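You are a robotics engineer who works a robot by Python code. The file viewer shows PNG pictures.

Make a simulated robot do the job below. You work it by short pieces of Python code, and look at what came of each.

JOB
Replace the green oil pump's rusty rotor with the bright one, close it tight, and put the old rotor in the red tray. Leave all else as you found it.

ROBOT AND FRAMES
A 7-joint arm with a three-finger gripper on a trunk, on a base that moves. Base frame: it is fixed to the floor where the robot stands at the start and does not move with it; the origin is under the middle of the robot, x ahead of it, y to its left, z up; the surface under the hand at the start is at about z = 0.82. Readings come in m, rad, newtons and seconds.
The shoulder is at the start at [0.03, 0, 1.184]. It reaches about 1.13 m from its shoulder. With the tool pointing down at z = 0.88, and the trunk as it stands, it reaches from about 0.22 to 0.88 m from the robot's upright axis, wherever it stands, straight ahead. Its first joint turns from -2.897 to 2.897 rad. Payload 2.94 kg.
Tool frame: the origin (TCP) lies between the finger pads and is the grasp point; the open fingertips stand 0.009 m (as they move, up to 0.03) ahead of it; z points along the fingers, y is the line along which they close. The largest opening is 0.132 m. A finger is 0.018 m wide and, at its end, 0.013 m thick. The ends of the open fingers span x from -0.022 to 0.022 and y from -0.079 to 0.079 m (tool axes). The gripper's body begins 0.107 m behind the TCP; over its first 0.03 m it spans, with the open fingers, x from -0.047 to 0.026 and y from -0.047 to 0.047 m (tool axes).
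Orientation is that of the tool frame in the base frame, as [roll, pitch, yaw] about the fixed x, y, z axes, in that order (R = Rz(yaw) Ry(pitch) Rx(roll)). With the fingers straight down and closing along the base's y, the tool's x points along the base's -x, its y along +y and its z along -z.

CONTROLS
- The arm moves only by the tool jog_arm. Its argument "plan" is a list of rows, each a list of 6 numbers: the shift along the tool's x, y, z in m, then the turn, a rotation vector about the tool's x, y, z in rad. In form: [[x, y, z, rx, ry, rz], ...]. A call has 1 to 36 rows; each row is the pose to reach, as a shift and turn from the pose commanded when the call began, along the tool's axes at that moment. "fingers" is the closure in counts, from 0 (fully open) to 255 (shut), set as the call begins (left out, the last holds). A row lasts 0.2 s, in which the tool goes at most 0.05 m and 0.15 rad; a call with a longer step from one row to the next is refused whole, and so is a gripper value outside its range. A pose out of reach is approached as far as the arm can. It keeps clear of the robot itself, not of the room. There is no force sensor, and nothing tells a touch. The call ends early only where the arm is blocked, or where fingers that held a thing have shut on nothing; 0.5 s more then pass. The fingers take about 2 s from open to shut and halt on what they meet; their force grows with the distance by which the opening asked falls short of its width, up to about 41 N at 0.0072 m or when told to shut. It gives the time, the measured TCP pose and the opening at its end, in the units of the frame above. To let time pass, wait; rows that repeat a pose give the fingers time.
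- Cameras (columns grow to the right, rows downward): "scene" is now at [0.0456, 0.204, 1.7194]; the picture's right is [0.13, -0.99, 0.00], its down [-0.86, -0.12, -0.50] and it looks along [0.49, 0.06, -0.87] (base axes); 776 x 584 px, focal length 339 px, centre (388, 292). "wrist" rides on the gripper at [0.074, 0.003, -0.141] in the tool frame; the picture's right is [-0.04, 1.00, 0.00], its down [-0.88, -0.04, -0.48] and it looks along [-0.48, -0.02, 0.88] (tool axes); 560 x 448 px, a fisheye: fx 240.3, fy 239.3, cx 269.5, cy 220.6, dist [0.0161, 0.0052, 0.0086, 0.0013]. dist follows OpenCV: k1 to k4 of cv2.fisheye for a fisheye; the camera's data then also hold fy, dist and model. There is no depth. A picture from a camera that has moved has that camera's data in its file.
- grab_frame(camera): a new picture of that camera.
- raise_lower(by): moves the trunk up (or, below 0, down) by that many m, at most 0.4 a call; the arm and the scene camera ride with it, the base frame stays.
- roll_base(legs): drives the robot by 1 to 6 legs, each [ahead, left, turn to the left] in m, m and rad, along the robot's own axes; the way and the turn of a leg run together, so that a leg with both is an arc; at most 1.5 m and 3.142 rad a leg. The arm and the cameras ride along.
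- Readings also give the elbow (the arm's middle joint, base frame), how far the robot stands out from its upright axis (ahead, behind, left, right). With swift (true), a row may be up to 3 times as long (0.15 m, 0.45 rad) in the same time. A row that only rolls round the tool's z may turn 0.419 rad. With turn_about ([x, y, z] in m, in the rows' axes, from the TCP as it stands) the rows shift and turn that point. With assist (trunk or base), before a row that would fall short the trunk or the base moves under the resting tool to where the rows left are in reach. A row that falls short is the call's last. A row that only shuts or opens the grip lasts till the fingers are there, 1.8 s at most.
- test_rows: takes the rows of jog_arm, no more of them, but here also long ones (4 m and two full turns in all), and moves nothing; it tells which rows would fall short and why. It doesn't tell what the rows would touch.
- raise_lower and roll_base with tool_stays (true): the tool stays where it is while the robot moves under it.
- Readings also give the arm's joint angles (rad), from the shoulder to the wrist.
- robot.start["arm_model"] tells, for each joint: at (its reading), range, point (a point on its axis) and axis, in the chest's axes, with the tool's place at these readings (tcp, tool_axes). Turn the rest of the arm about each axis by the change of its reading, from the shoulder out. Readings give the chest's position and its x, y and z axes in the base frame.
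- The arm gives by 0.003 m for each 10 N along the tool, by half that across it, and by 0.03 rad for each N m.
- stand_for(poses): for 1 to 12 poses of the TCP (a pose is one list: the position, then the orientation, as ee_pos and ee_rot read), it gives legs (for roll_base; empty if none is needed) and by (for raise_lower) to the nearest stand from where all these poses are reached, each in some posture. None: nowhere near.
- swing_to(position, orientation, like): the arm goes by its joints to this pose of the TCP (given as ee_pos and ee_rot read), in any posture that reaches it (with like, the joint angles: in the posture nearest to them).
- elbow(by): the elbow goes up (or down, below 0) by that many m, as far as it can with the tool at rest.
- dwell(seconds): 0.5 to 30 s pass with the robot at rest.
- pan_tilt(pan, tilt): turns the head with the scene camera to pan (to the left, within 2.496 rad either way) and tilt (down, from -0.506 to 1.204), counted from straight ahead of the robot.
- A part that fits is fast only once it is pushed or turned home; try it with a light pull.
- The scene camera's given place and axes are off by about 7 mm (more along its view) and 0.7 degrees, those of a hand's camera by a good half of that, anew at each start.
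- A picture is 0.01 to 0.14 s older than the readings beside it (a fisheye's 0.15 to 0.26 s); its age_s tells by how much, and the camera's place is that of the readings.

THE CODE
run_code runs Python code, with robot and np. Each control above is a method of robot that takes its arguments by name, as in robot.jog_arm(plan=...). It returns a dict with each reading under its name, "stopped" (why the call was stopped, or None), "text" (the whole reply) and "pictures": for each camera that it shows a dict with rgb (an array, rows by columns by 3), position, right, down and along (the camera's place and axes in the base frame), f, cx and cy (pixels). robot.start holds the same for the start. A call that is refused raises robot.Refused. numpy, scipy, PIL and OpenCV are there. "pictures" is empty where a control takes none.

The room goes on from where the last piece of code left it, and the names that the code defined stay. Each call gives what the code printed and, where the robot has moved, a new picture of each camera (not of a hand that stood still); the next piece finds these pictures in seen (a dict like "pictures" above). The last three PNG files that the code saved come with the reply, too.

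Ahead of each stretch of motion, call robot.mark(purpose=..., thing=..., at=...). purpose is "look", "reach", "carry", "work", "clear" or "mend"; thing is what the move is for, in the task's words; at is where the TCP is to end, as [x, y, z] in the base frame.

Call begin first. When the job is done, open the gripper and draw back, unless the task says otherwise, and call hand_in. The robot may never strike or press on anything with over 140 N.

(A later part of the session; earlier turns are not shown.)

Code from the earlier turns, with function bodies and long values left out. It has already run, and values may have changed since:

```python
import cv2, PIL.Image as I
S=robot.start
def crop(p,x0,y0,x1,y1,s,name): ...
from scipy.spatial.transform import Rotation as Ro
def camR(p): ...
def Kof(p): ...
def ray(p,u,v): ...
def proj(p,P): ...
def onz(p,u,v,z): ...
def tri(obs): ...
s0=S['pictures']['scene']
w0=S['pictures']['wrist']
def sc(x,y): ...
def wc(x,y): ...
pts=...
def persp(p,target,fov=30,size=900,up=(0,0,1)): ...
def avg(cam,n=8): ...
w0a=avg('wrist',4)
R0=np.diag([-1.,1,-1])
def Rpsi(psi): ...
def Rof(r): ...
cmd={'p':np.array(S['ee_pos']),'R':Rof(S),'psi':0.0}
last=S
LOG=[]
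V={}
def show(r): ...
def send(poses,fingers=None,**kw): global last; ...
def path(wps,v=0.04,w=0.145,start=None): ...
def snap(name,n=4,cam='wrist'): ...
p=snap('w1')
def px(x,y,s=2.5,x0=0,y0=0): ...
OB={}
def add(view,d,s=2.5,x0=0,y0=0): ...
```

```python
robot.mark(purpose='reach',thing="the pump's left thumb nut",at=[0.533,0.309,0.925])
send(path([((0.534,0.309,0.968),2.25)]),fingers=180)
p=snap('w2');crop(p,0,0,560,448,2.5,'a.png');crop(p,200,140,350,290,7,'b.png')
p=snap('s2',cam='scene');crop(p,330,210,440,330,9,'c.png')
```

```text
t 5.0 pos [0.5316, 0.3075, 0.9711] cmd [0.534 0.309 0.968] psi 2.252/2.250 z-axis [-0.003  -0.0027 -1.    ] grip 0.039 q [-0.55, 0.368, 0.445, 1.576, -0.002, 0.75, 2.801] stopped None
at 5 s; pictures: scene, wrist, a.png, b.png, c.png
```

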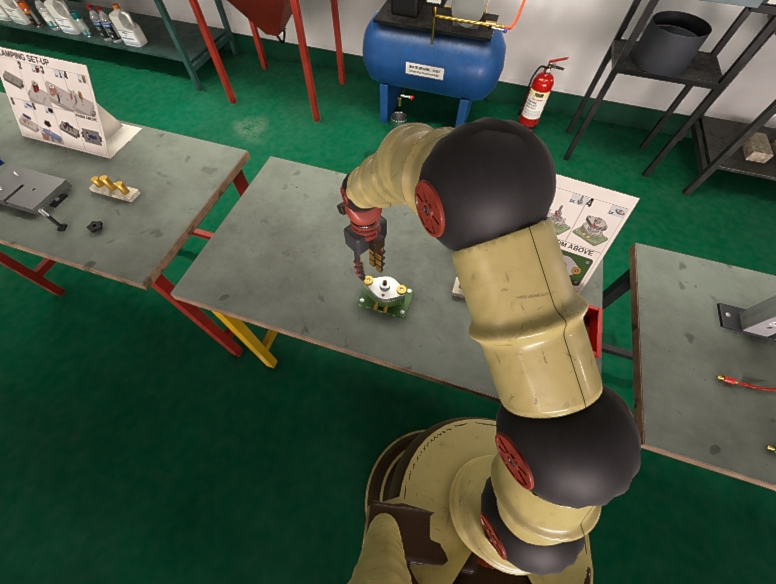

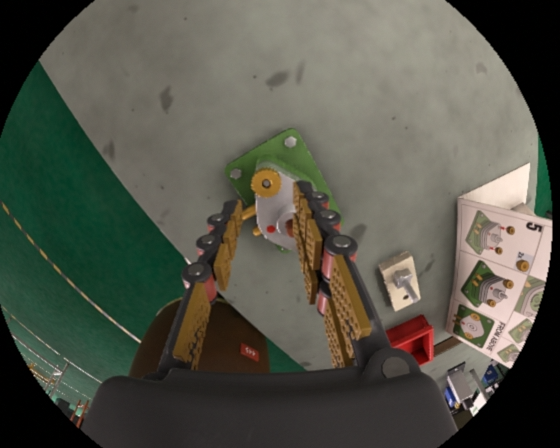

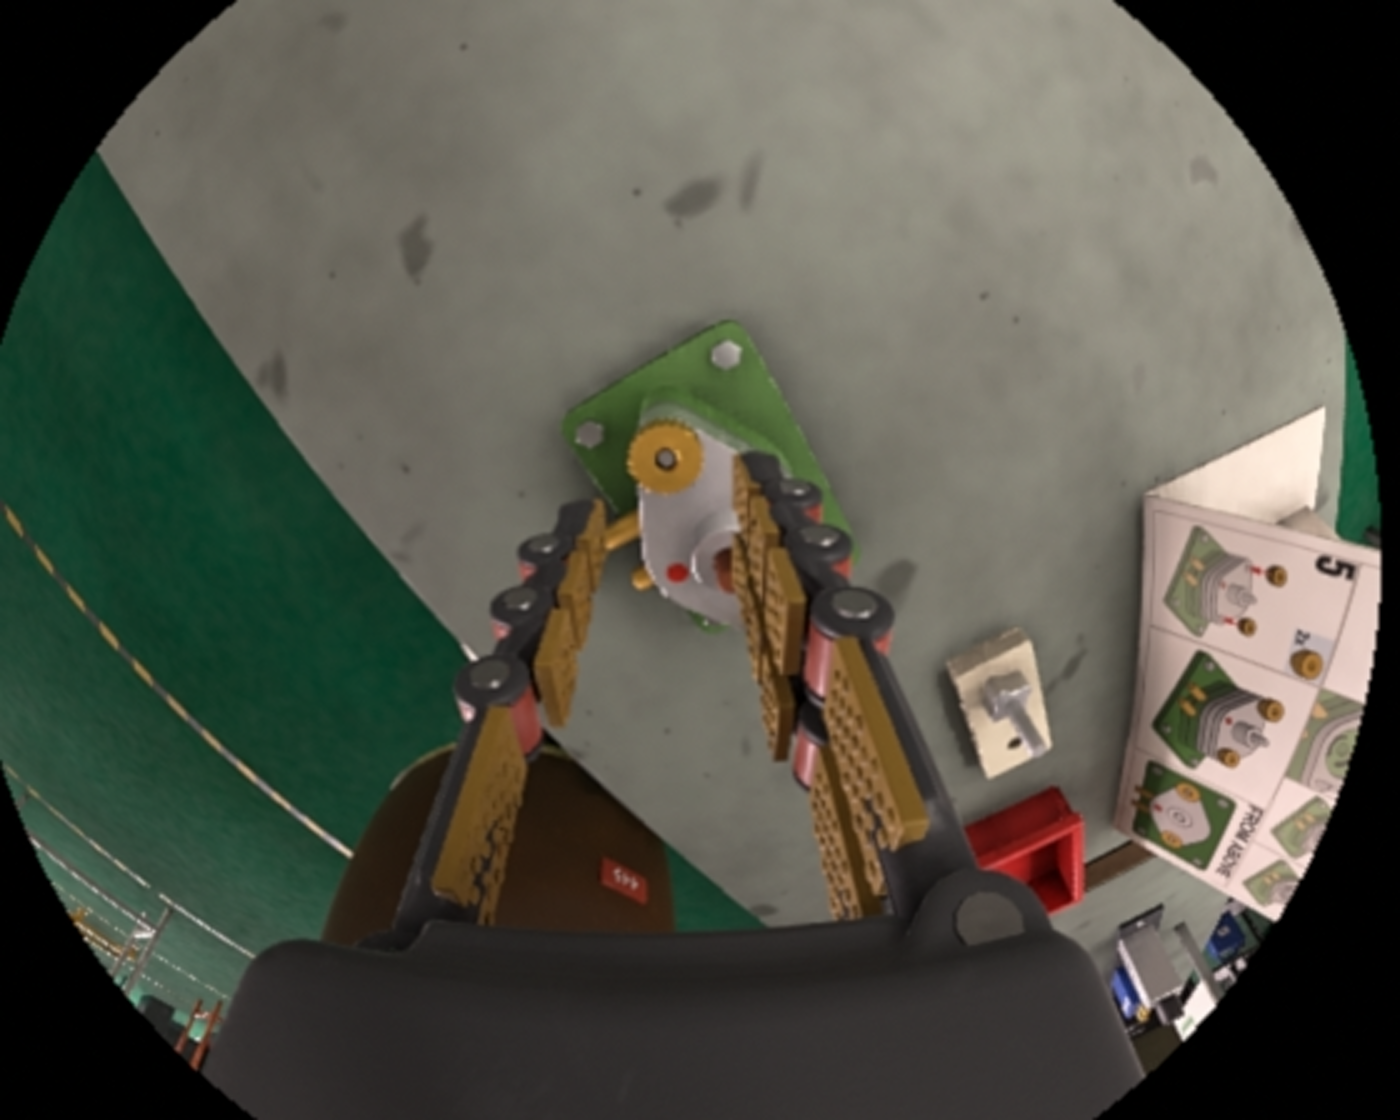

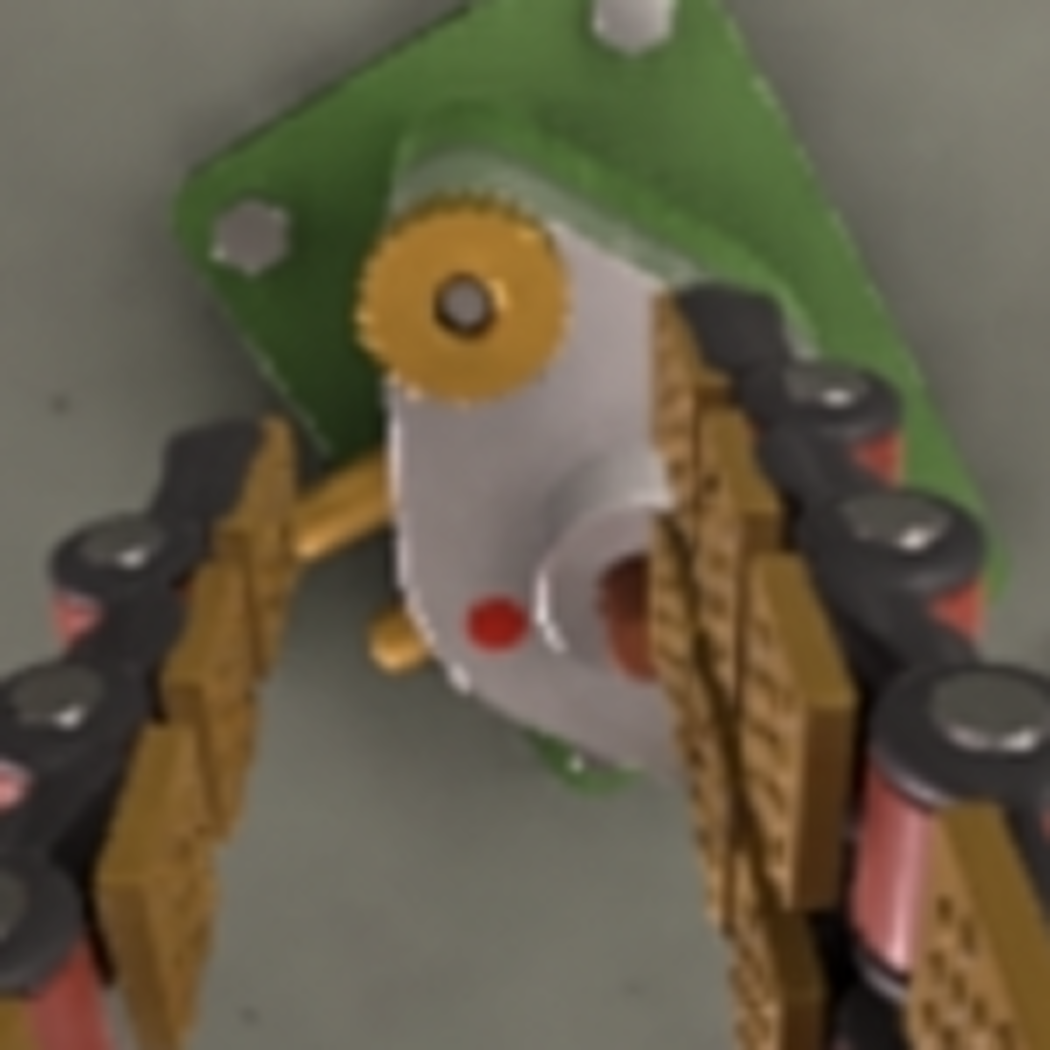

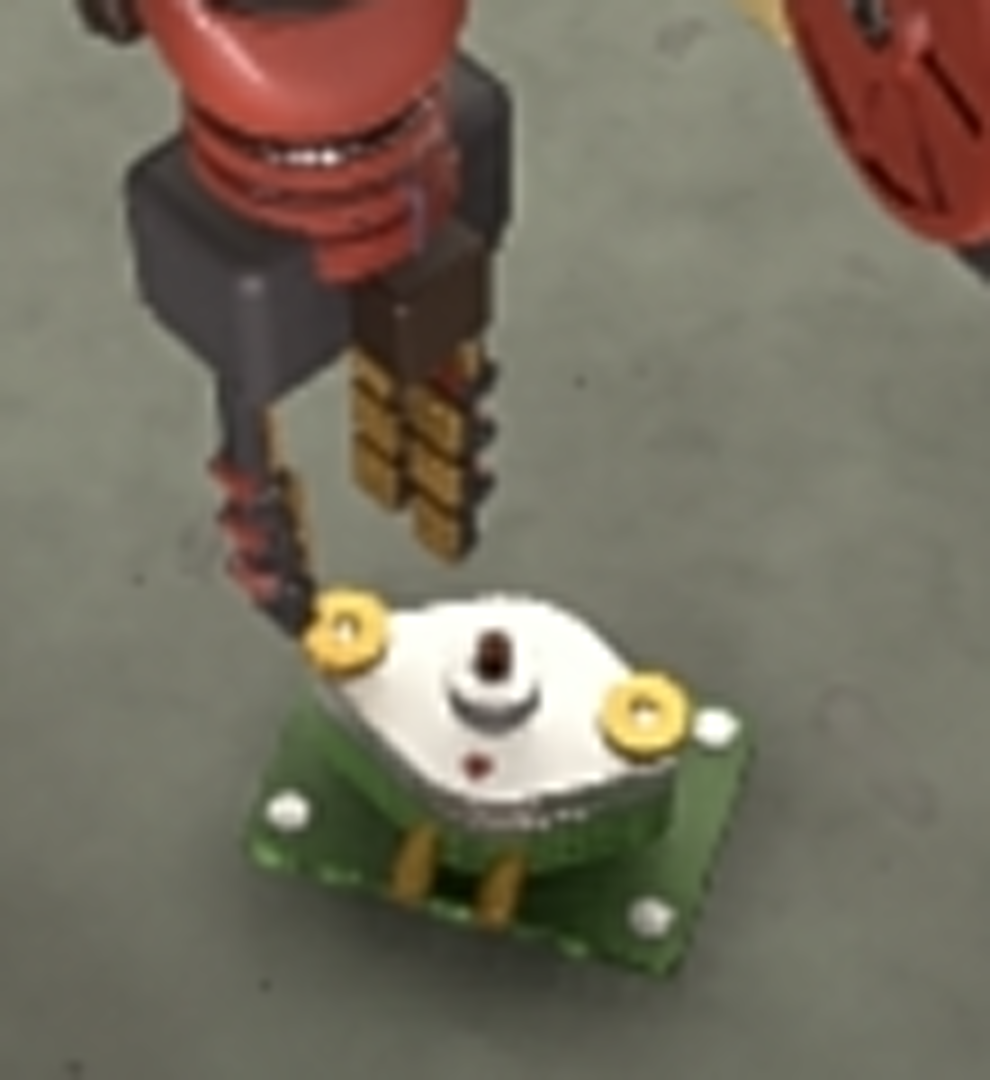

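```python
for k in ['w0','w1','w2']:
    p=V[k];print(k,p['R'].T@(p['position']-p['tcp']),Ro.from_matrix(p['R'].T@camR(p)).as_rotvec(),p['position'])
print(last['pictures'].keys(), seen['wrist']['position'])
print(last['text']);print(LOG[0]['text']);print(robot.grab_frame(camera='wrist')['text'])
add('w1',{'nutR':(316,1029),'nutL':(697,493),'dot':(326,664),'shaft':(494,834),'boltNL':(492,203),'boltFL':(876,450),'sp1':(169,77),'sp3':(200,1132)},8,210,110)
add('w2',{'nutL':(465,305),'dot':(497,623),'boltNL':(250,236),'sp1':(59,404),'sp3':(250,1014)},7,200,140)
add('w2',{'boltFL':(727,355),'hole':(1015,743),'sp2':(406,468),'sp4':(332,274),'sp5':(637,191),'sp6':(463,46)})
add('w1',{'sp5':(889,288),'sp6':(960,105)})
add('w0',{'sp1':(796,35)},7,200,160)
add('w1',{'hole':(320,602)},12,210,275)
for k,o in OB.items():
    if len(o)>1: print(k,tri([(V[v],*uv) for v,uv in o.items()]))
def ortho(p,c,half,z,res=0.0005,grid=None):
    # picture up = +x, left = +y
    n=int(round(2*half/res));g=half-(np.arange(n)+.5)*res
    Y,X=np.meshgrid(c[1]+g,c[0]+g)
    uv=proj(p,np.stack([X,Y,np.full_like(X,z)],-1)).astype(np.float32)
    im=cv2.remap(p['rgb'],uv[...,0],uv[...,1],cv2.INTER_CUBIC)
    return im
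ims=[ortho(V[k],(0.57,0.3),0.3,0.83,0.001) for k in ['w0','w1','w2']]
I.fromarray(np.hstack(ims)).save('a.png')
I.fromarray(persp(V['w2'],onz(V['w2'],505,285,0.88),50)).save('b.png')
```

```text
w0 [ 0.074   0.0034 -0.1418] [-0.3822 -0.3991  1.5794] [0.352  0.2625 1.1795]
w1 [ 0.0745  0.0028 -0.1419] [-0.3823 -0.3969  1.5788] [0.4819 0.3633 1.1427]
w2 [ 0.0754  0.0047 -0.1407] [-0.383  -0.3978  1.5782] [0.5831 0.3635 1.1115]
dict_keys([]) [0.5831 0.3635 1.1115]
time: 5.0
ee_pos: [0.5316, 0.3075, 0.9711]
ee_rot: [-3.141, 0.004, 0.89]
grip_width: 0.039
joint angles: [-0.55, 0.368, 0.445, 1.576, -0.002, 0.75, 2.801]
elbow: [0.2633, 0.1415, 1.5164]
joints allow a turn about the tool's z of: [0.175, -5.76]
trunk travel left (down, up): [-0.248, 0.292]
robot x, y, heading: [0.0009, -0.0031, 0.0]
stands out: [0.605, 0.27, 0.388, 0.27]
chest position: [0.0051, 0.0041, 1.1817]
chest axes: [[1.0, 0.0, -0.0044], [0.0, 1.0, -0.0033], [0.0044, 0.0033, 1.0]]
head pan, tilt: [0.133, 1.049]
time: 2.9
ee_pos: [0.5099, 0.2937, 1.001]
ee_rot: [-3.141, 0.003, 1.992]
grip_width: 0.0489
joint angles: [-0.55, 0.276, 0.438, 1.658, -0.002, 0.764, 1.698]
elbow: [0.2354, 0.1238, 1.5402]
joints allow a turn about the tool's z of: [1.222, -4.712]
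trunk travel left (down, up): [-0.248, 0.292]
robot x, y, heading: [0.0009, -0.0031, 0.0]
stands out: [0.575, 0.27, 0.387, 0.27]
chest position: [0.0047, 0.0039, 1.1817]
chest axes: [[1.0, 0.0, -0.0041], [0.0, 1.0, -0.0031], [0.0041, 0.0031, 1.0]]
head pan, tilt: [0.133, 1.049]
taken
nutR (array([0.5156, 0.2152, 0.9095]), [array([ 0.2, -0.2]), array([0.1, 0.3])])
nutL (array([0.5333, 0.3096, 0.9088]), [array([ 0.5, -0.2]), array([ 0.3, -0.9]), array([1.5, 1.1])])
dot (array([0.4992, 0.2645, 0.8941]), [array([ 0.5, -0.5]), array([ 0.7, -0.8]), array([1.3, 1.3])])
shaft (array([0.5244, 0.262 , 0.9264]), [array([ 0.1, -0.2]), array([0.1, 0.3])])
boltNL (array([0.4997, 0.3259, 0.8461]), [array([ 0.9, -0.5]), array([ 0.4, -0.4]), array([1.5, 1. ])])
boltFL (array([0.5706, 0.3132, 0.8472]), [array([ 0.3, -0.7]), array([0.6, 0.7])])
hole (array([ 0.5683, -0.0334,  0.8457]), [array([ 0.4, -0.1]), array([ 0.5, -1. ]), array([0.8, 0.9])])
sp1 (array([0.4455, 0.3253, 0.8311]), [array([ 0.7, -0.3]), array([ 0.8, -0.6]), array([1.1, 1. ])])
sp2 (array([0.4095, 0.3794, 0.8311]), [array([ 0.8, -0.3]), array([ 0.5, -0.4]), array([0.7, 0.8])])
sp3 (array([0.4961, 0.2867, 1.0124]), [array([ 10.8, -22.5]), array([10.9, 22.6])])
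sp5 (array([0.5897, 0.3941, 0.8333]), [array([0.7, 0.8]), array([ 0.5, -0.8])])
sp6 (array([0.5823, 0.5011, 0.8368]), [array([0.3, 0.4]), array([ 0.3, -0.3])])
at 5 s; pictures: a.png, b.png
```

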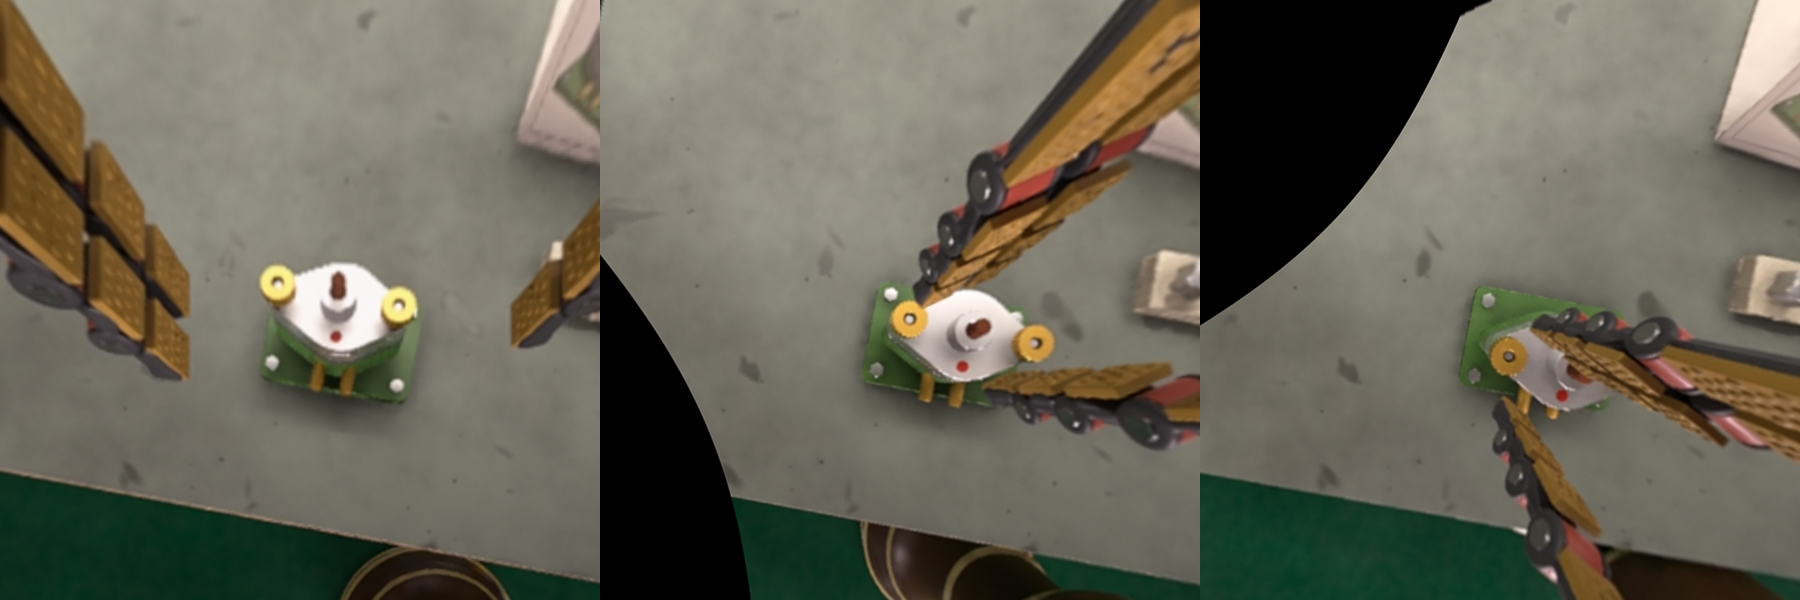

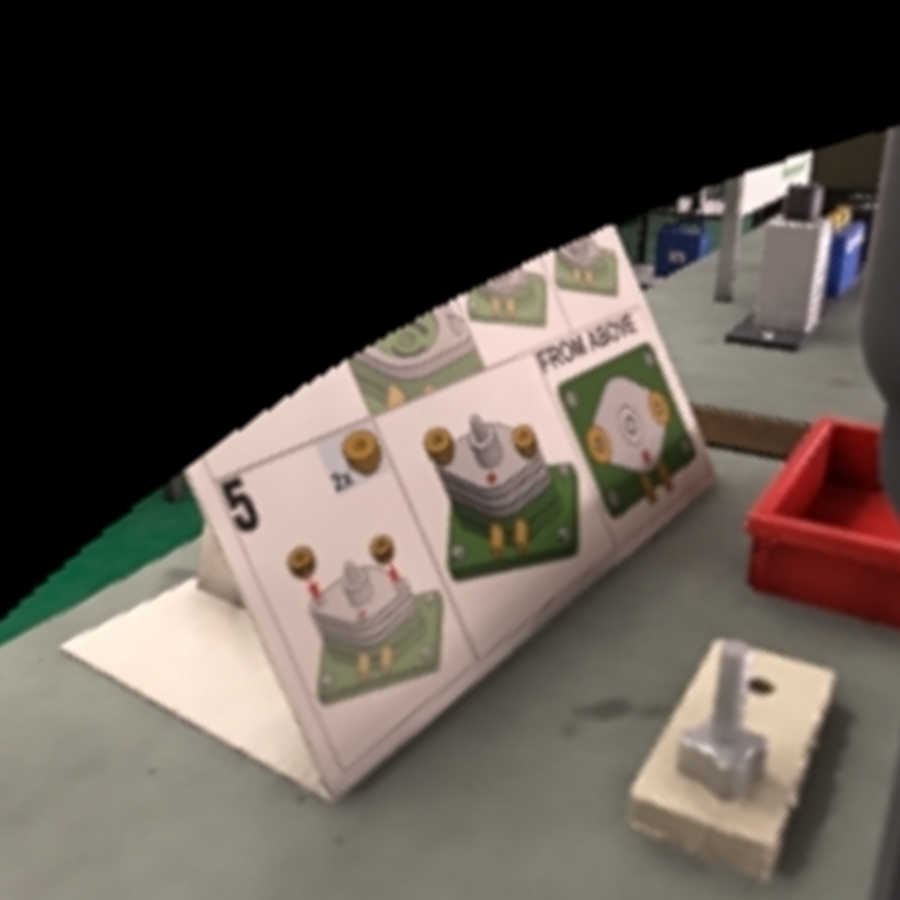

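```python
del OB['sp3']
crop(V['w0'],345,180,445,330,8,'a.png')
crop(V['w0'],100,205,190,325,9,'b.png')
```

```text
at 5 s; pictures: a.png, b.png
```

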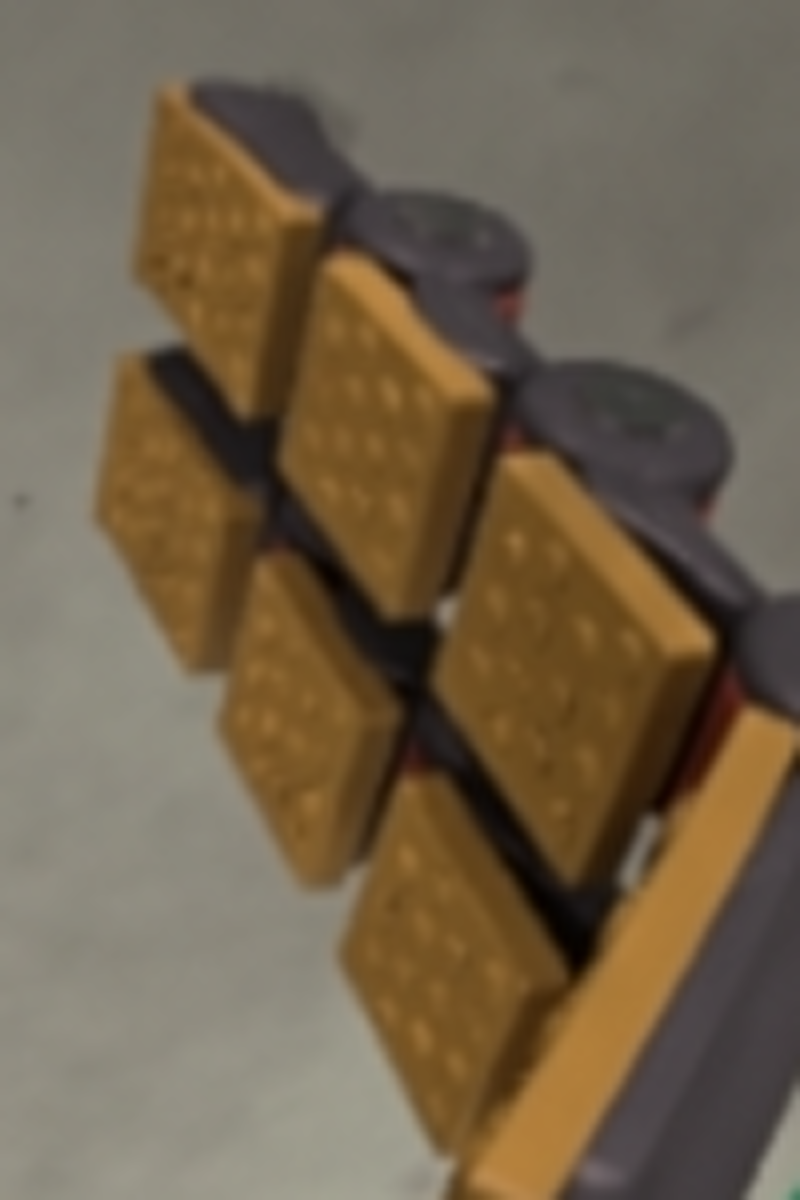

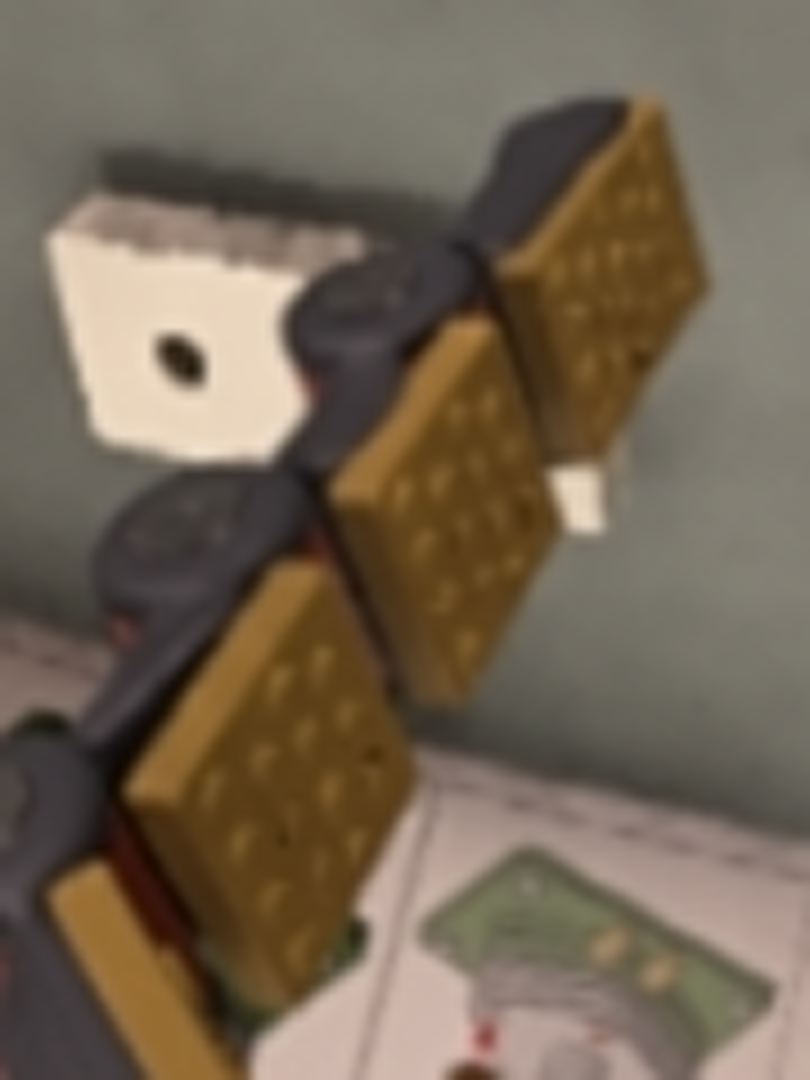

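```python
from scipy.optimize import least_squares
FO=[]
for zi,L in enumerate([[(.022,160,88),(.004,133,275),(-.004,116,357),(-.022,94,515)],[(.022,324,256),(.004,278,462),(-.022,218,722)],[(.022,504,456),(.004,434,682),(-.004,405,775),(-.022,339,955)],[(.022,672,660),(.004,567,886),(-.022,440,1160)]]):
    for x,u,v in L: FO.append((x,1,zi,px(u,v,8,345,180)))
for zi,L in enumerate([[(663,98),(711,286)],[(494,318),(562,520)],[(326,562),(419,777)],[(174,805),(288,1012)]]):
    for x,(u,v) in zip((.009,-.009),L): FO.append((x,-1,zi,px(u,v,9,100,205)))
add('w0',{'hole':(181,360)},9,100,205)
# spots on the bench from the ortho pictures
def o2p(view,x,y,c=(0.57,0.3),half=0.3,res=0.001,z=0.83):
    return proj(V[view],[c[0]+half-(y+.5)*res,c[1]+half-(x+.5)*res,z])
def spot(p,uv,r=3):
    g=p['rgb'].astype(np.float32).mean(2);d=cv2.GaussianBlur(g,(0,0),3)-cv2.GaussianBlur(g,(0,0),0.9)
    u,v=int(round(uv[0])),int(round(uv[1]));W=d[v-r:v+r+1,u-r:u+r+1];j,i=np.unravel_index(W.argmax(),W.shape);u+=i-r;v+=j-r
    du=.5*(d[v,u-1]-d[v,u+1])/(d[v,u-1]-2*d[v,u]+d[v,u+1]);dv=.5*(d[v-1,u]-d[v+1,u])/(d[v-1,u]-2*d[v,u]+d[v+1,u])
    return (u+du,v+dv),d[v,u]
SP={'sp1':(275,424,'012'),'sp2':(221,461,'012'),'sp4':(86,367,'12'),'sp5':(206,280,'012'),'sp6':(97,287,'12'),'sp7':(346,180,'02'),'sp8':(366,171,'02'),'sp9':(455,481,'012'),'sp10':(489,505,'012')}
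for k,(x,y,vs) in SP.items():
    OB[k]={}
    for c in vs:
        uv,s=spot(V['w'+c],o2p('w'+c,x,y));print(k,c,np.round(uv,1),round(float(s),1),end='; ')
        if s>2: OB[k]['w'+c]=uv
    print()
T0=np.array([0.0740,0.0034,-0.1415]);RC0=V['w0']['R'].T@camR(V['w0']['given'])
def toolpose(p):
    R=camR(p['given'])@RC0.T; return p['given']['position']-R@T0,R
INTR={k:V['w0'][k] for k in('f','fy','cx','cy','dist','model')}
def mk(t,R): return dict(INTR,position=t,right=R[:,0],down=R[:,1],along=R[:,2])
def mount(m): return T0+m[:3],Ro.from_rotvec(m[3:6]).as_matrix()@RC0
def corrected(p,m,e=np.zeros(6)):
    t,R=toolpose(p);t=t+e[:3];R=Ro.from_rotvec(e[3:]).as_matrix()@R;tc,Rc=mount(m);return mk(t+R@tc,R@Rc)
def BA(usef=True,verbose=True,sp=0.0003,sr=0.001):
    global M,PT,TC,ZT
    names=[k for k,o in OB.items() if len(o)>1];views=sorted({v for k in names for v in OB[k]})
    X0=np.array([tri([(V[v],*uv) for v,uv in OB[k].items()])[0] for k in names]);nv=len(views)
    idx={v:[i for i,k in enumerate(names) if v in OB[k]] for v in views};uvs={v:np.array([OB[names[i]][v] for i in idx[v]]) for v in views}
    def f(x):
        m=x[:6];fz=x[6:10];hw=x[10];zt=x[11];E=x[12:12+6*nv].reshape(-1,6);X=x[12+6*nv:].reshape(-1,3)
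        r=[m[:3]/0.003,m[3:]/0.006,(E[:,:3]/sp).ravel(),(E[:,3:]/sr).ravel(),[(fz[0]-0.009)/0.001,(hw-0.066)/0.0004]]
        r.append([(X[i,2]-zt)/0.0002 for i,k in enumerate(names) if k.startswith('sp')])
        for v,e in zip(views,E): r.append(((proj(corrected(V[v],m,e),X[idx[v]])-uvs[v])/0.3).ravel())
        c=mk(*mount(m));r.append(((proj(c,[[a,s*hw,fz[zi]] for a,s,zi,_ in FO])-[o[3] for o in FO])/(0.6 if usef else 600)).ravel())
        return np.concatenate(r)
    s=least_squares(f,np.r_[np.zeros(6),0.009,-0.017,-0.04,-0.06,0.066,0.83,np.zeros(6*nv),X0.ravel()],x_scale=0.001,loss='soft_l1',f_scale=2)
    sd=np.sqrt(np.diag(np.linalg.pinv(s.jac.T@s.jac)))
    M=s.x[:6];ZT=s.x[11];PT=dict(zip(names,s.x[12+6*nv:].reshape(-1,3)));TC=mk(*mount(M))
    print('cost',s.cost,len(s.fun),'mount',M,'sd',sd[:6],'fing',s.x[6:11],'table',ZT,sd[11])
    for v,e in zip(views,s.x[12:12+6*nv].reshape(-1,6)):
        V[v].update(corrected(V[v],M,e));V[v]['e']=e
        if verbose: print(v,e,'maxres',np.abs(proj(V[v],[PT[names[i]] for i in idx[v]])-uvs[v]).max().round(2))
    if verbose:
        for k,d in zip(names,sd[12+6*nv:].reshape(-1,3)):
            if not k.startswith('sp'): print(k,PT[k],d)
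BA(False);BA(True)
print([toolpose(V[k])[0] for k in('w0','w1','w2')])
def onplane(p,u,v,ax,val):
    o,d=ray(p,u,v); return o+d*(val-o[ax])/d[ax]
print('tips w2',onplane(TC,*px(655,297,7,200,140),0,.022),onplane(TC,*px(288,420,7,200,140),0,.009))
print('outer',onplane(TC,*px(775,298,7,200,140),0,.022),onplane(TC,*px(720,284,7,200,140),0,.022),onplane(TC,*px(900,400,7,200,140),0,.022),onplane(TC,*px(170,438,7,200,140),0,.009),onplane(TC,*px(52,565,7,200,140),0,.009))
```

```text
sp1 0 [313.3 164.8] 5.6; sp1 1 [230.8 119.5] 7.8; sp1 2 [208.1 197.3] 7.8; 
sp2 0 [349.1 141.4] 12.3; sp2 1 [218.1  71. ] 14.9; sp2 2 [161.8 187.2] 12.0; 
sp4 1 [332.3   6.4] 0.5; sp4 2 [135.7  63. ] 0.7; 
sp5 0 [347.2 242.2] 8.8; sp5 1 [355.3 114.8] 13.2; sp5 2 [254.3  76.4] 15.8; 
sp6 1 [383.3  42. ] 11.0; sp6 2 [185.   18.3] 12.9; 
sp7 0 [272.2 286.5] 7.7; sp7 2 [393.1 118. ] 15.3; 
sp8 0 [262.1 290.1] 5.3; sp8 2 [406.  127.4] 10.8; 
sp9 0 [191.3 133.9] 11.6; sp9 1 [161.9 219.4] 9.4; sp9 2 [266.4 292. ] 7.6; 
sp10 0 [171.3 120.4] 0.6; sp10 1 [146.9 228.1] 0.7; sp10 2 [271.  305.9] 0.5; 
cost 9.78394976621752 149 mount [ 0.0051  0.0016  0.0001 -0.0031 -0.0113  0.0033] sd [0.0013 0.0008 0.003  0.0015 0.002  0.0052] fing [ 0.009  -0.032  -0.0581 -0.0773  0.066 ] table 0.8288931756773531 0.00393028195811702
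w0 [-0.0001 -0.0001  0.     -0.0001 -0.     -0.0003] maxres 0.22
w1 [ 0.0002  0.0002 -0.0004  0.0001 -0.0002  0.0005] maxres 0.29
w2 [-0.0001 -0.      0.0003 -0.0002  0.0002 -0.0002] maxres 0.25
nutR [0.5169 0.2157 0.9059] [0.0005 0.0006 0.0036]
nutL [0.5352 0.3112 0.9061] [0.0005 0.0006 0.0036]
dot [0.5003 0.2654 0.8914] [0.0004 0.0004 0.0037]
shaft [0.5259 0.2635 0.923 ] [0.0005 0.0005 0.0036]
boltNL [0.5011 0.3277 0.8435] [0.0005 0.0007 0.0039]
boltFL [0.5734 0.3139 0.8445] [0.0007 0.0007 0.0042]
hole [ 0.5693 -0.0351  0.8466] [0.0017 0.0025 0.0039]
cost 59.22157952210826 149 mount [ 0.007   0.001   0.005  -0.004  -0.009  -0.0013] sd [0.0005 0.0003 0.0014 0.0011 0.0018 0.0017] fing [ 0.0086 -0.0237 -0.0505 -0.0704  0.0681] table 0.8182636269016188 0.001602943466039311
w0 [-0.0001 -0.0002  0.0002 -0.0002 -0.0005 -0.0004] maxres 0.35
w1 [ 0.0004  0.     -0.0003 -0.0002 -0.0006  0.0005] maxres 0.33
w2 [-0.0003  0.0001  0.0001  0.0003  0.0007 -0.0003] maxres 0.24
nutR [0.5171 0.2153 0.897 ] [0.0005 0.0006 0.0016]
nutL [0.5354 0.3123 0.897 ] [0.0004 0.0004 0.0014]
dot [0.5001 0.2656 0.8821] [0.0003 0.0004 0.0014]
shaft [0.5261 0.2638 0.9143] [0.0005 0.0004 0.0015]
boltNL [0.5007 0.329  0.8333] [0.0004 0.0005 0.0016]
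boltFL [0.5743 0.3152 0.8341] [0.0005 0.0005 0.0022]
hole [ 0.5716 -0.0392  0.8362] [0.0008 0.0019 0.0019]
[array([0.4257, 0.2591, 1.0379]), array([0.5093, 0.2942, 1.0013]), array([0.5337, 0.3076, 0.9703])]
tips w2 [0.022  0.0196 0.0267] [ 0.009  -0.0197  0.0287]
outer [0.022  0.0319 0.0254] [0.022  0.0268 0.0302] [ 0.022   0.0389 -0.0019] [ 0.009  -0.0321  0.0255] [ 0.009  -0.0389 -0.0022]
at 5 s; pictures: none, as the robot has not moved
```

```python
crop(V['w2'],205,170,335,310,8,'a.png')
for o in FO: print(o[:3],onplane(TC,*o[3],0,o[0]))
```

```text
(0.022, 1, 0) [0.022  0.0667 0.0071]
(0.004, 1, 0) [0.004  0.0667 0.0074]
(-0.004, 1, 0) [-0.004   0.0659  0.0068]
(-0.022, 1, 0) [-0.022   0.0668  0.0077]
(0.022, 1, 1) [ 0.022   0.0676 -0.0245]
(0.004, 1, 1) [ 0.004   0.0679 -0.0235]
(-0.022, 1, 1) [-0.022   0.0683 -0.0232]
(0.022, 1, 2) [ 0.022   0.0681 -0.0509]
(0.004, 1, 2) [ 0.004   0.0685 -0.0502]
(-0.004, 1, 2) [-0.004   0.0686 -0.0504]
(-0.022, 1, 2) [-0.022   0.0686 -0.0502]
(0.022, 1, 3) [ 0.022   0.0682 -0.0709]
(0.004, 1, 3) [ 0.004   0.0688 -0.0695]
(-0.022, 1, 3) [-0.022   0.0689 -0.0696]
(0.009, -1, 0) [ 0.009  -0.0665  0.0073]
(-0.009, -1, 0) [-0.009  -0.0669  0.0079]
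(0.009, -1, 1) [ 0.009  -0.0677 -0.0244]
(-0.009, -1, 1) [-0.009  -0.0684 -0.0235]
(0.009, -1, 2) [ 0.009  -0.0681 -0.0505]
(-0.009, -1, 2) [-0.009  -0.0688 -0.05  ]
(0.009, -1, 3) [ 0.009  -0.0681 -0.0707]
(-0.009, -1, 3) [-0.009  -0.0697 -0.0697]
at 5 s; pictures: a.png
```

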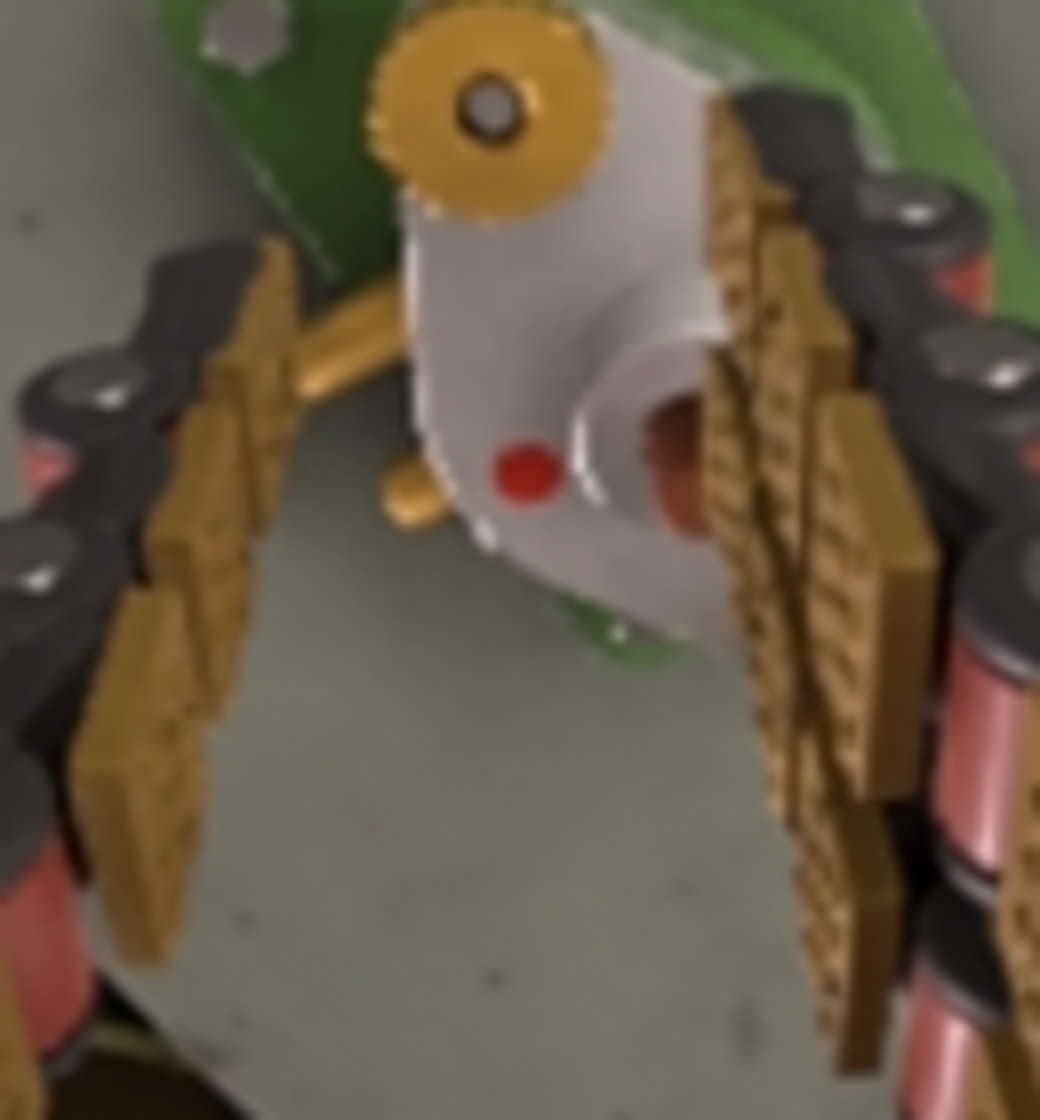

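```python
def BA(usef=True,verbose=True,sp=0.0003,sr=0.001):
    global M,PT,TC,ZT
    names=[k for k,o in OB.items() if len(o)>1];views=sorted({v for k in names for v in OB[k]})
    X0=np.array([tri([(V[v],*uv) for v,uv in OB[k].items()])[0] for k in names]);nv=len(views)
    idx={v:[i for i,k in enumerate(names) if v in OB[k]] for v in views};uvs={v:np.array([OB[names[i]][v] for i in idx[v]]) for v in views}
    N=14
    def f(x):
        m=x[:6];fz=x[6:10];hw=x[10];zt=x[11];hw2=x[12];xs=x[13];E=x[N:N+6*nv].reshape(-1,6);X=x[N+6*nv:].reshape(-1,3)
        r=[m[:3]/0.004,m[3:]/0.007,(E[:,:3]/sp).ravel(),(E[:,3:]/sr).ravel(),[(fz[0]-0.0088)/0.0005,(hw-0.066)/0.0003,(xs-1)/0.015]]
        r.append([(X[i,2]-zt)/0.0002 for i,k in enumerate(names) if k.startswith('sp')])
        for v,e in zip(views,E): r.append(((proj(corrected(V[v],m,e),X[idx[v]])-uvs[v])/0.3).ravel())
        c=mk(*mount(m));r.append(((proj(c,[[a*xs,s*(hw if zi==0 else hw2),fz[zi]] for a,s,zi,_ in FO])-[o[3] for o in FO])/(0.5 if usef else 600)).ravel())
        return np.concatenate(r)
    s=least_squares(f,np.r_[np.zeros(6),0.009,-0.017,-0.04,-0.06,0.066,0.83,0.068,1,np.zeros(6*nv),X0.ravel()],x_scale=0.001,loss='soft_l1',f_scale=2)
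    sd=np.sqrt(np.diag(np.linalg.pinv(s.jac.T@s.jac)))
    M=s.x[:6];ZT=s.x[11];PT=dict(zip(names,s.x[N+6*nv:].reshape(-1,3)));TC=mk(*mount(M))
    print('cost',s.cost,len(s.fun),'mount',M,'sd',sd[:6],'fing',s.x[6:N],'table',ZT,sd[11])
    for v,e in zip(views,s.x[N:N+6*nv].reshape(-1,6)):
        V[v].update(corrected(V[v],M,e));V[v]['e']=e
        if verbose: print(v,e,'maxres',np.abs(proj(V[v],[PT[names[i]] for i in idx[v]])-uvs[v]).max().round(2))
    if verbose:
        for k,d in zip(names,sd[N+6*nv:].reshape(-1,3)):
            if not k.startswith('sp'): print(k,PT[k],d)
BA()
print('tips w2',onplane(TC,*px(655,297,7,200,140),0,.022),onplane(TC,*px(288,420,7,200,140),0,.009),onplane(TC,*px(705,347,8,205,170),0,-.004))
print('outer',onplane(TC,*px(775,298,7,200,140),0,.022),onplane(TC,*px(720,284,7,200,140),0,.022))
def circ(c,r,n=90):
    a=np.linspace(0,2*np.pi,n,endpoint=False);return np.array(c)+np.stack([r*np.cos(a),r*np.sin(a),0*a],1)
def over(p,sets,x0,y0,x1,y1,s,name,cam=None,gain=1):
    im=cv2.resize(np.clip(p['rgb'][y0:y1,x0:x1]*float(gain),0,255).astype(np.uint8),None,fx=s,fy=s,interpolation=cv2.INTER_CUBIC)
    cols=[(0,255,255),(255,0,255),(0,0,255),(0,255,0),(255,0,0),(255,255,0)]
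    for i,P in enumerate(sets):
        for u,v in proj(cam or p,np.atleast_2d(P)): cv2.circle(im,(int(round((u-x0+.5)*s-.5)),int(round((v-y0+.5)*s-.5))),1 if len(np.atleast_2d(P))>5 else 3,cols[i%6],-1)
    if name: I.fromarray(im).save(name)
    return im
nL,nR,sh=PT['nutL'],PT['nutR'],PT['shaft'];zc=PT['dot'][2]
sets=[circ(nL,0.013),circ(nR,0.013),circ([*sh[:2],zc],0.0135),circ([*sh[:2],zc+0.018],0.0135),circ(sh,0.0055,30)]
over(V['w0'],sets,220,190,330,270,9,'a.png');over(V['w1'],sets,225,145,320,255,9,'b.png');over(V['w2'],sets,235,155,320,255,10,'c.png')
```

```text
cost 27.916302637407842 150 mount [ 0.0067  0.0011  0.0076 -0.0035 -0.0112 -0.0008] sd [0.0005 0.0003 0.0009 0.0011 0.0018 0.0015] fing [ 0.0087 -0.0217 -0.0484 -0.0681  0.0661  0.8181  0.0681  0.977 ] table 0.8180943049624398 0.001241950506014551
w0 [-0.0001 -0.0001  0.0001 -0.0002 -0.0001 -0.0003] maxres 0.23
w1 [ 0.0003  0.0001 -0.0003  0.     -0.0005  0.0005] maxres 0.29
w2 [-0.0002  0.0001  0.0002  0.0001  0.0004 -0.0003] maxres 0.22
nutR [0.5171 0.2155 0.896 ] [0.0005 0.0006 0.0012]
nutL [0.5353 0.3119 0.896 ] [0.0003 0.0004 0.001 ]
dot [0.5002 0.2655 0.8812] [0.0003 0.0004 0.001 ]
shaft [0.526  0.2638 0.9132] [0.0005 0.0004 0.0012]
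boltNL [0.5008 0.3284 0.8329] [0.0004 0.0004 0.0013]
boltFL [0.5739 0.3148 0.8337] [0.0005 0.0005 0.0019]
hole [ 0.5711 -0.0375  0.8361] [0.0008 0.0017 0.0016]
tips w2 [0.022  0.0195 0.0274] [ 0.009  -0.0195  0.0297] [-0.004   0.0193  0.0295]
outer [0.022  0.0316 0.026 ] [0.022  0.0266 0.0308]
at 5 s; pictures: a.png, b.png, c.png
```

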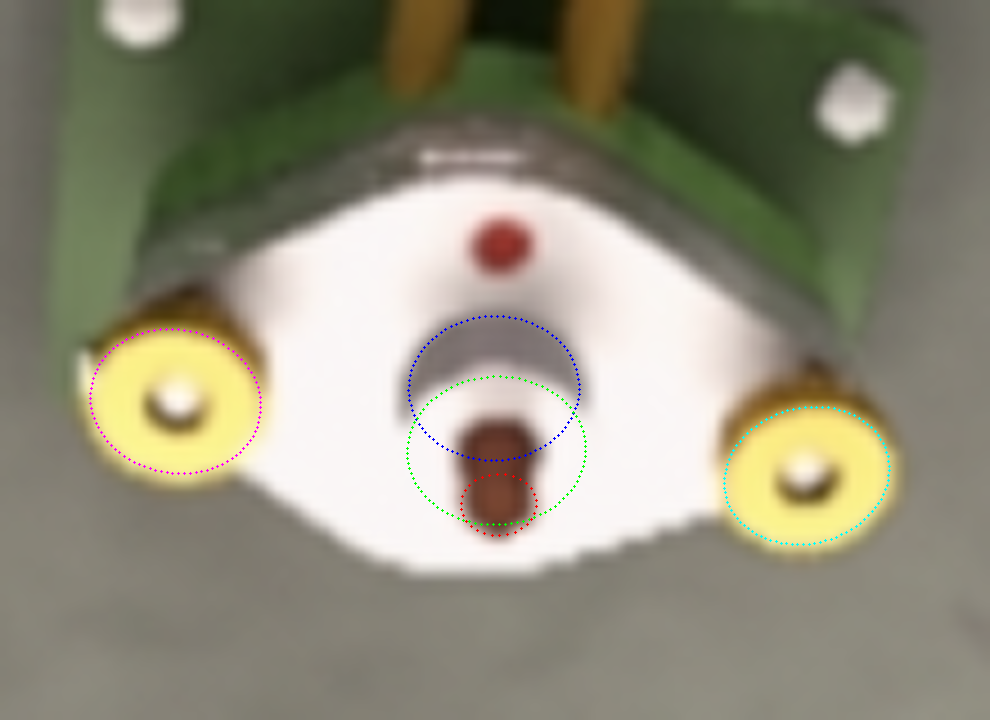

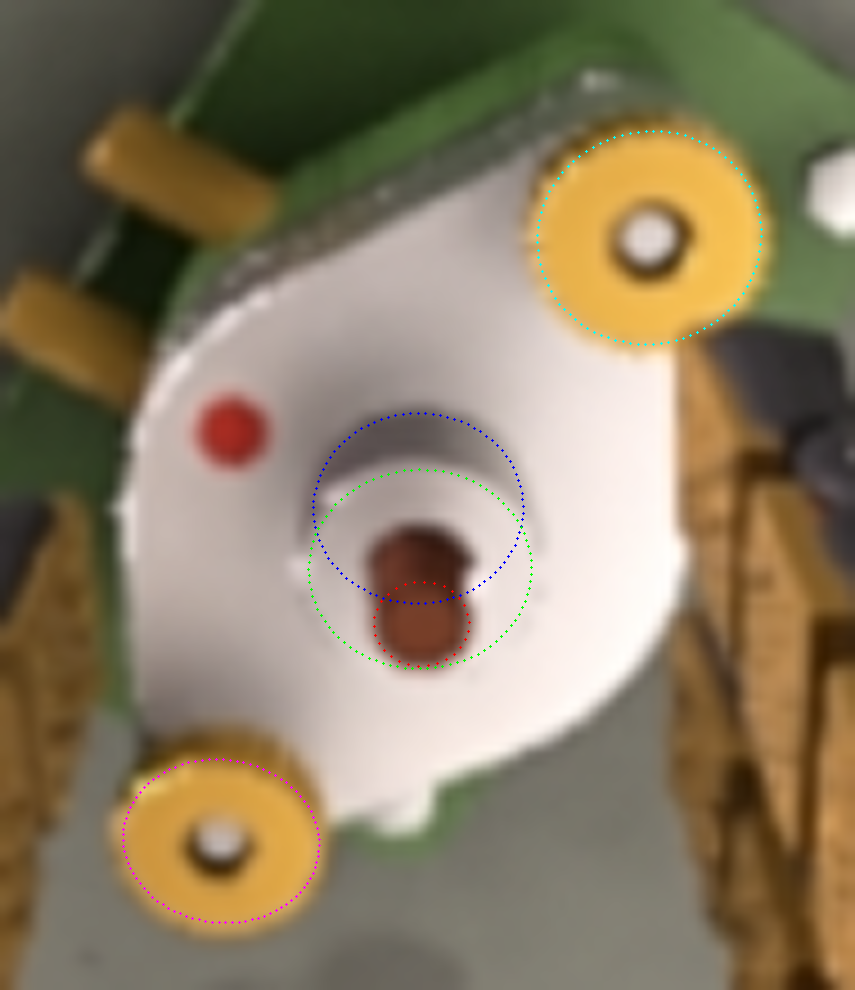

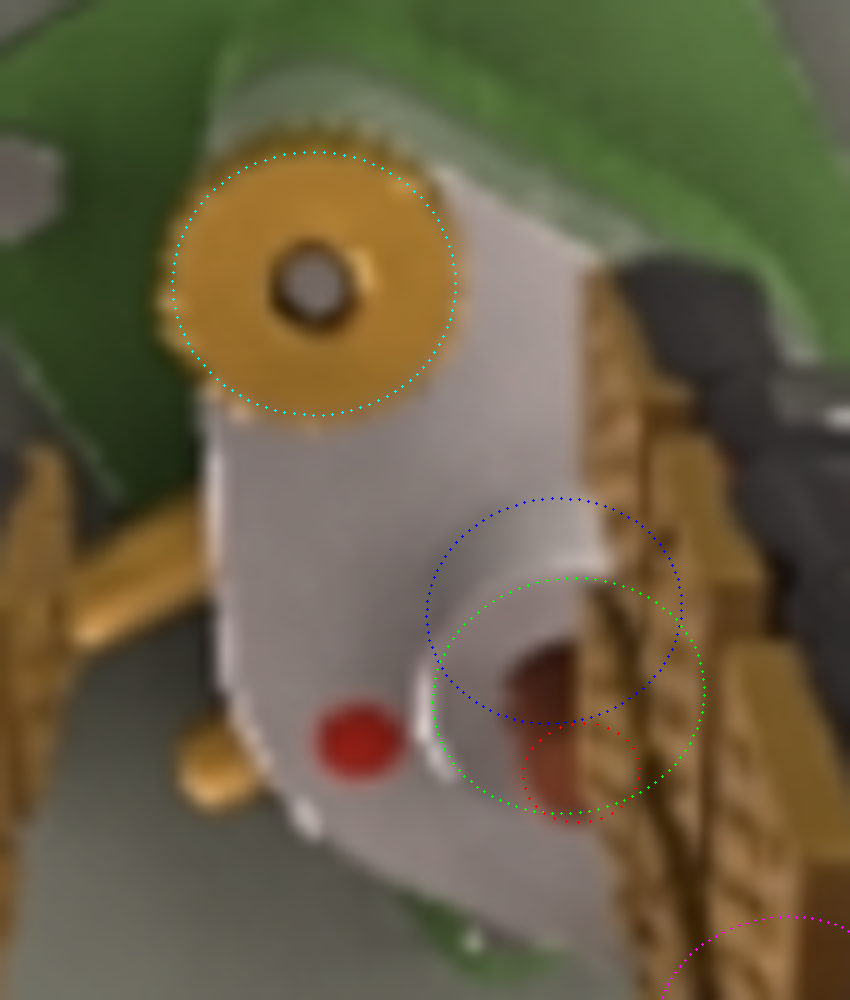

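```python
def cnt(w): return int(round(255*(1-w/0.132)))
def look(name,n=4):
    p=snap(name,n);p.update(corrected(p,M));t,R=toolpose(p);p['tcp']=t;p['R']=R;Q=R0.T@R
    print(name,'tcp',t,'err',t-cmd['p'],'z',R[:,2],'dpsi %.4f'%((np.arctan2(Q[1,0],Q[0,0])-cmd['psi']+np.pi)%(2*np.pi)-np.pi));return p
def sync(p): cmd['p']=p['tcp'].copy()
p=look('w2b');sync(p)
NL=np.array([0.5353,0.3118]);NR=np.array([0.5171,0.2155])
robot.mark(purpose='reach',thing="the pump's left thumb nut",at=[*NL,0.916])
send(path([((*NL,0.935),2.25),((*NL,0.916),2.25,0.01)]))
p=look('w3');over(p,[circ([*NL,0.8965],0.014),[*p['tcp'][:2],0.8965]],205,150,345,290,7,'a.png')
```

```text
w2b tcp [0.5337 0.3076 0.9703] err [-0.0003 -0.0014  0.0023] z [-0.0021 -0.0032 -1.    ] dpsi 0.0001
t 6.2 pos [0.5366, 0.3113, 0.9162] cmd [0.5353 0.3118 0.916 ] psi 2.250/2.250 z-axis [-0.0008 -0.0019 -1.    ] grip 0.039 q [-0.553, 0.442, 0.483, 1.55, -0.002, 0.663, 2.805] stopped None
w3 tcp [0.5354 0.3116 0.9157] err [ 0.0001 -0.0002 -0.0003] z [-0.0015 -0.0037 -1.    ] dpsi -0.0021
at 6 s; pictures: scene, wrist, a.png
```

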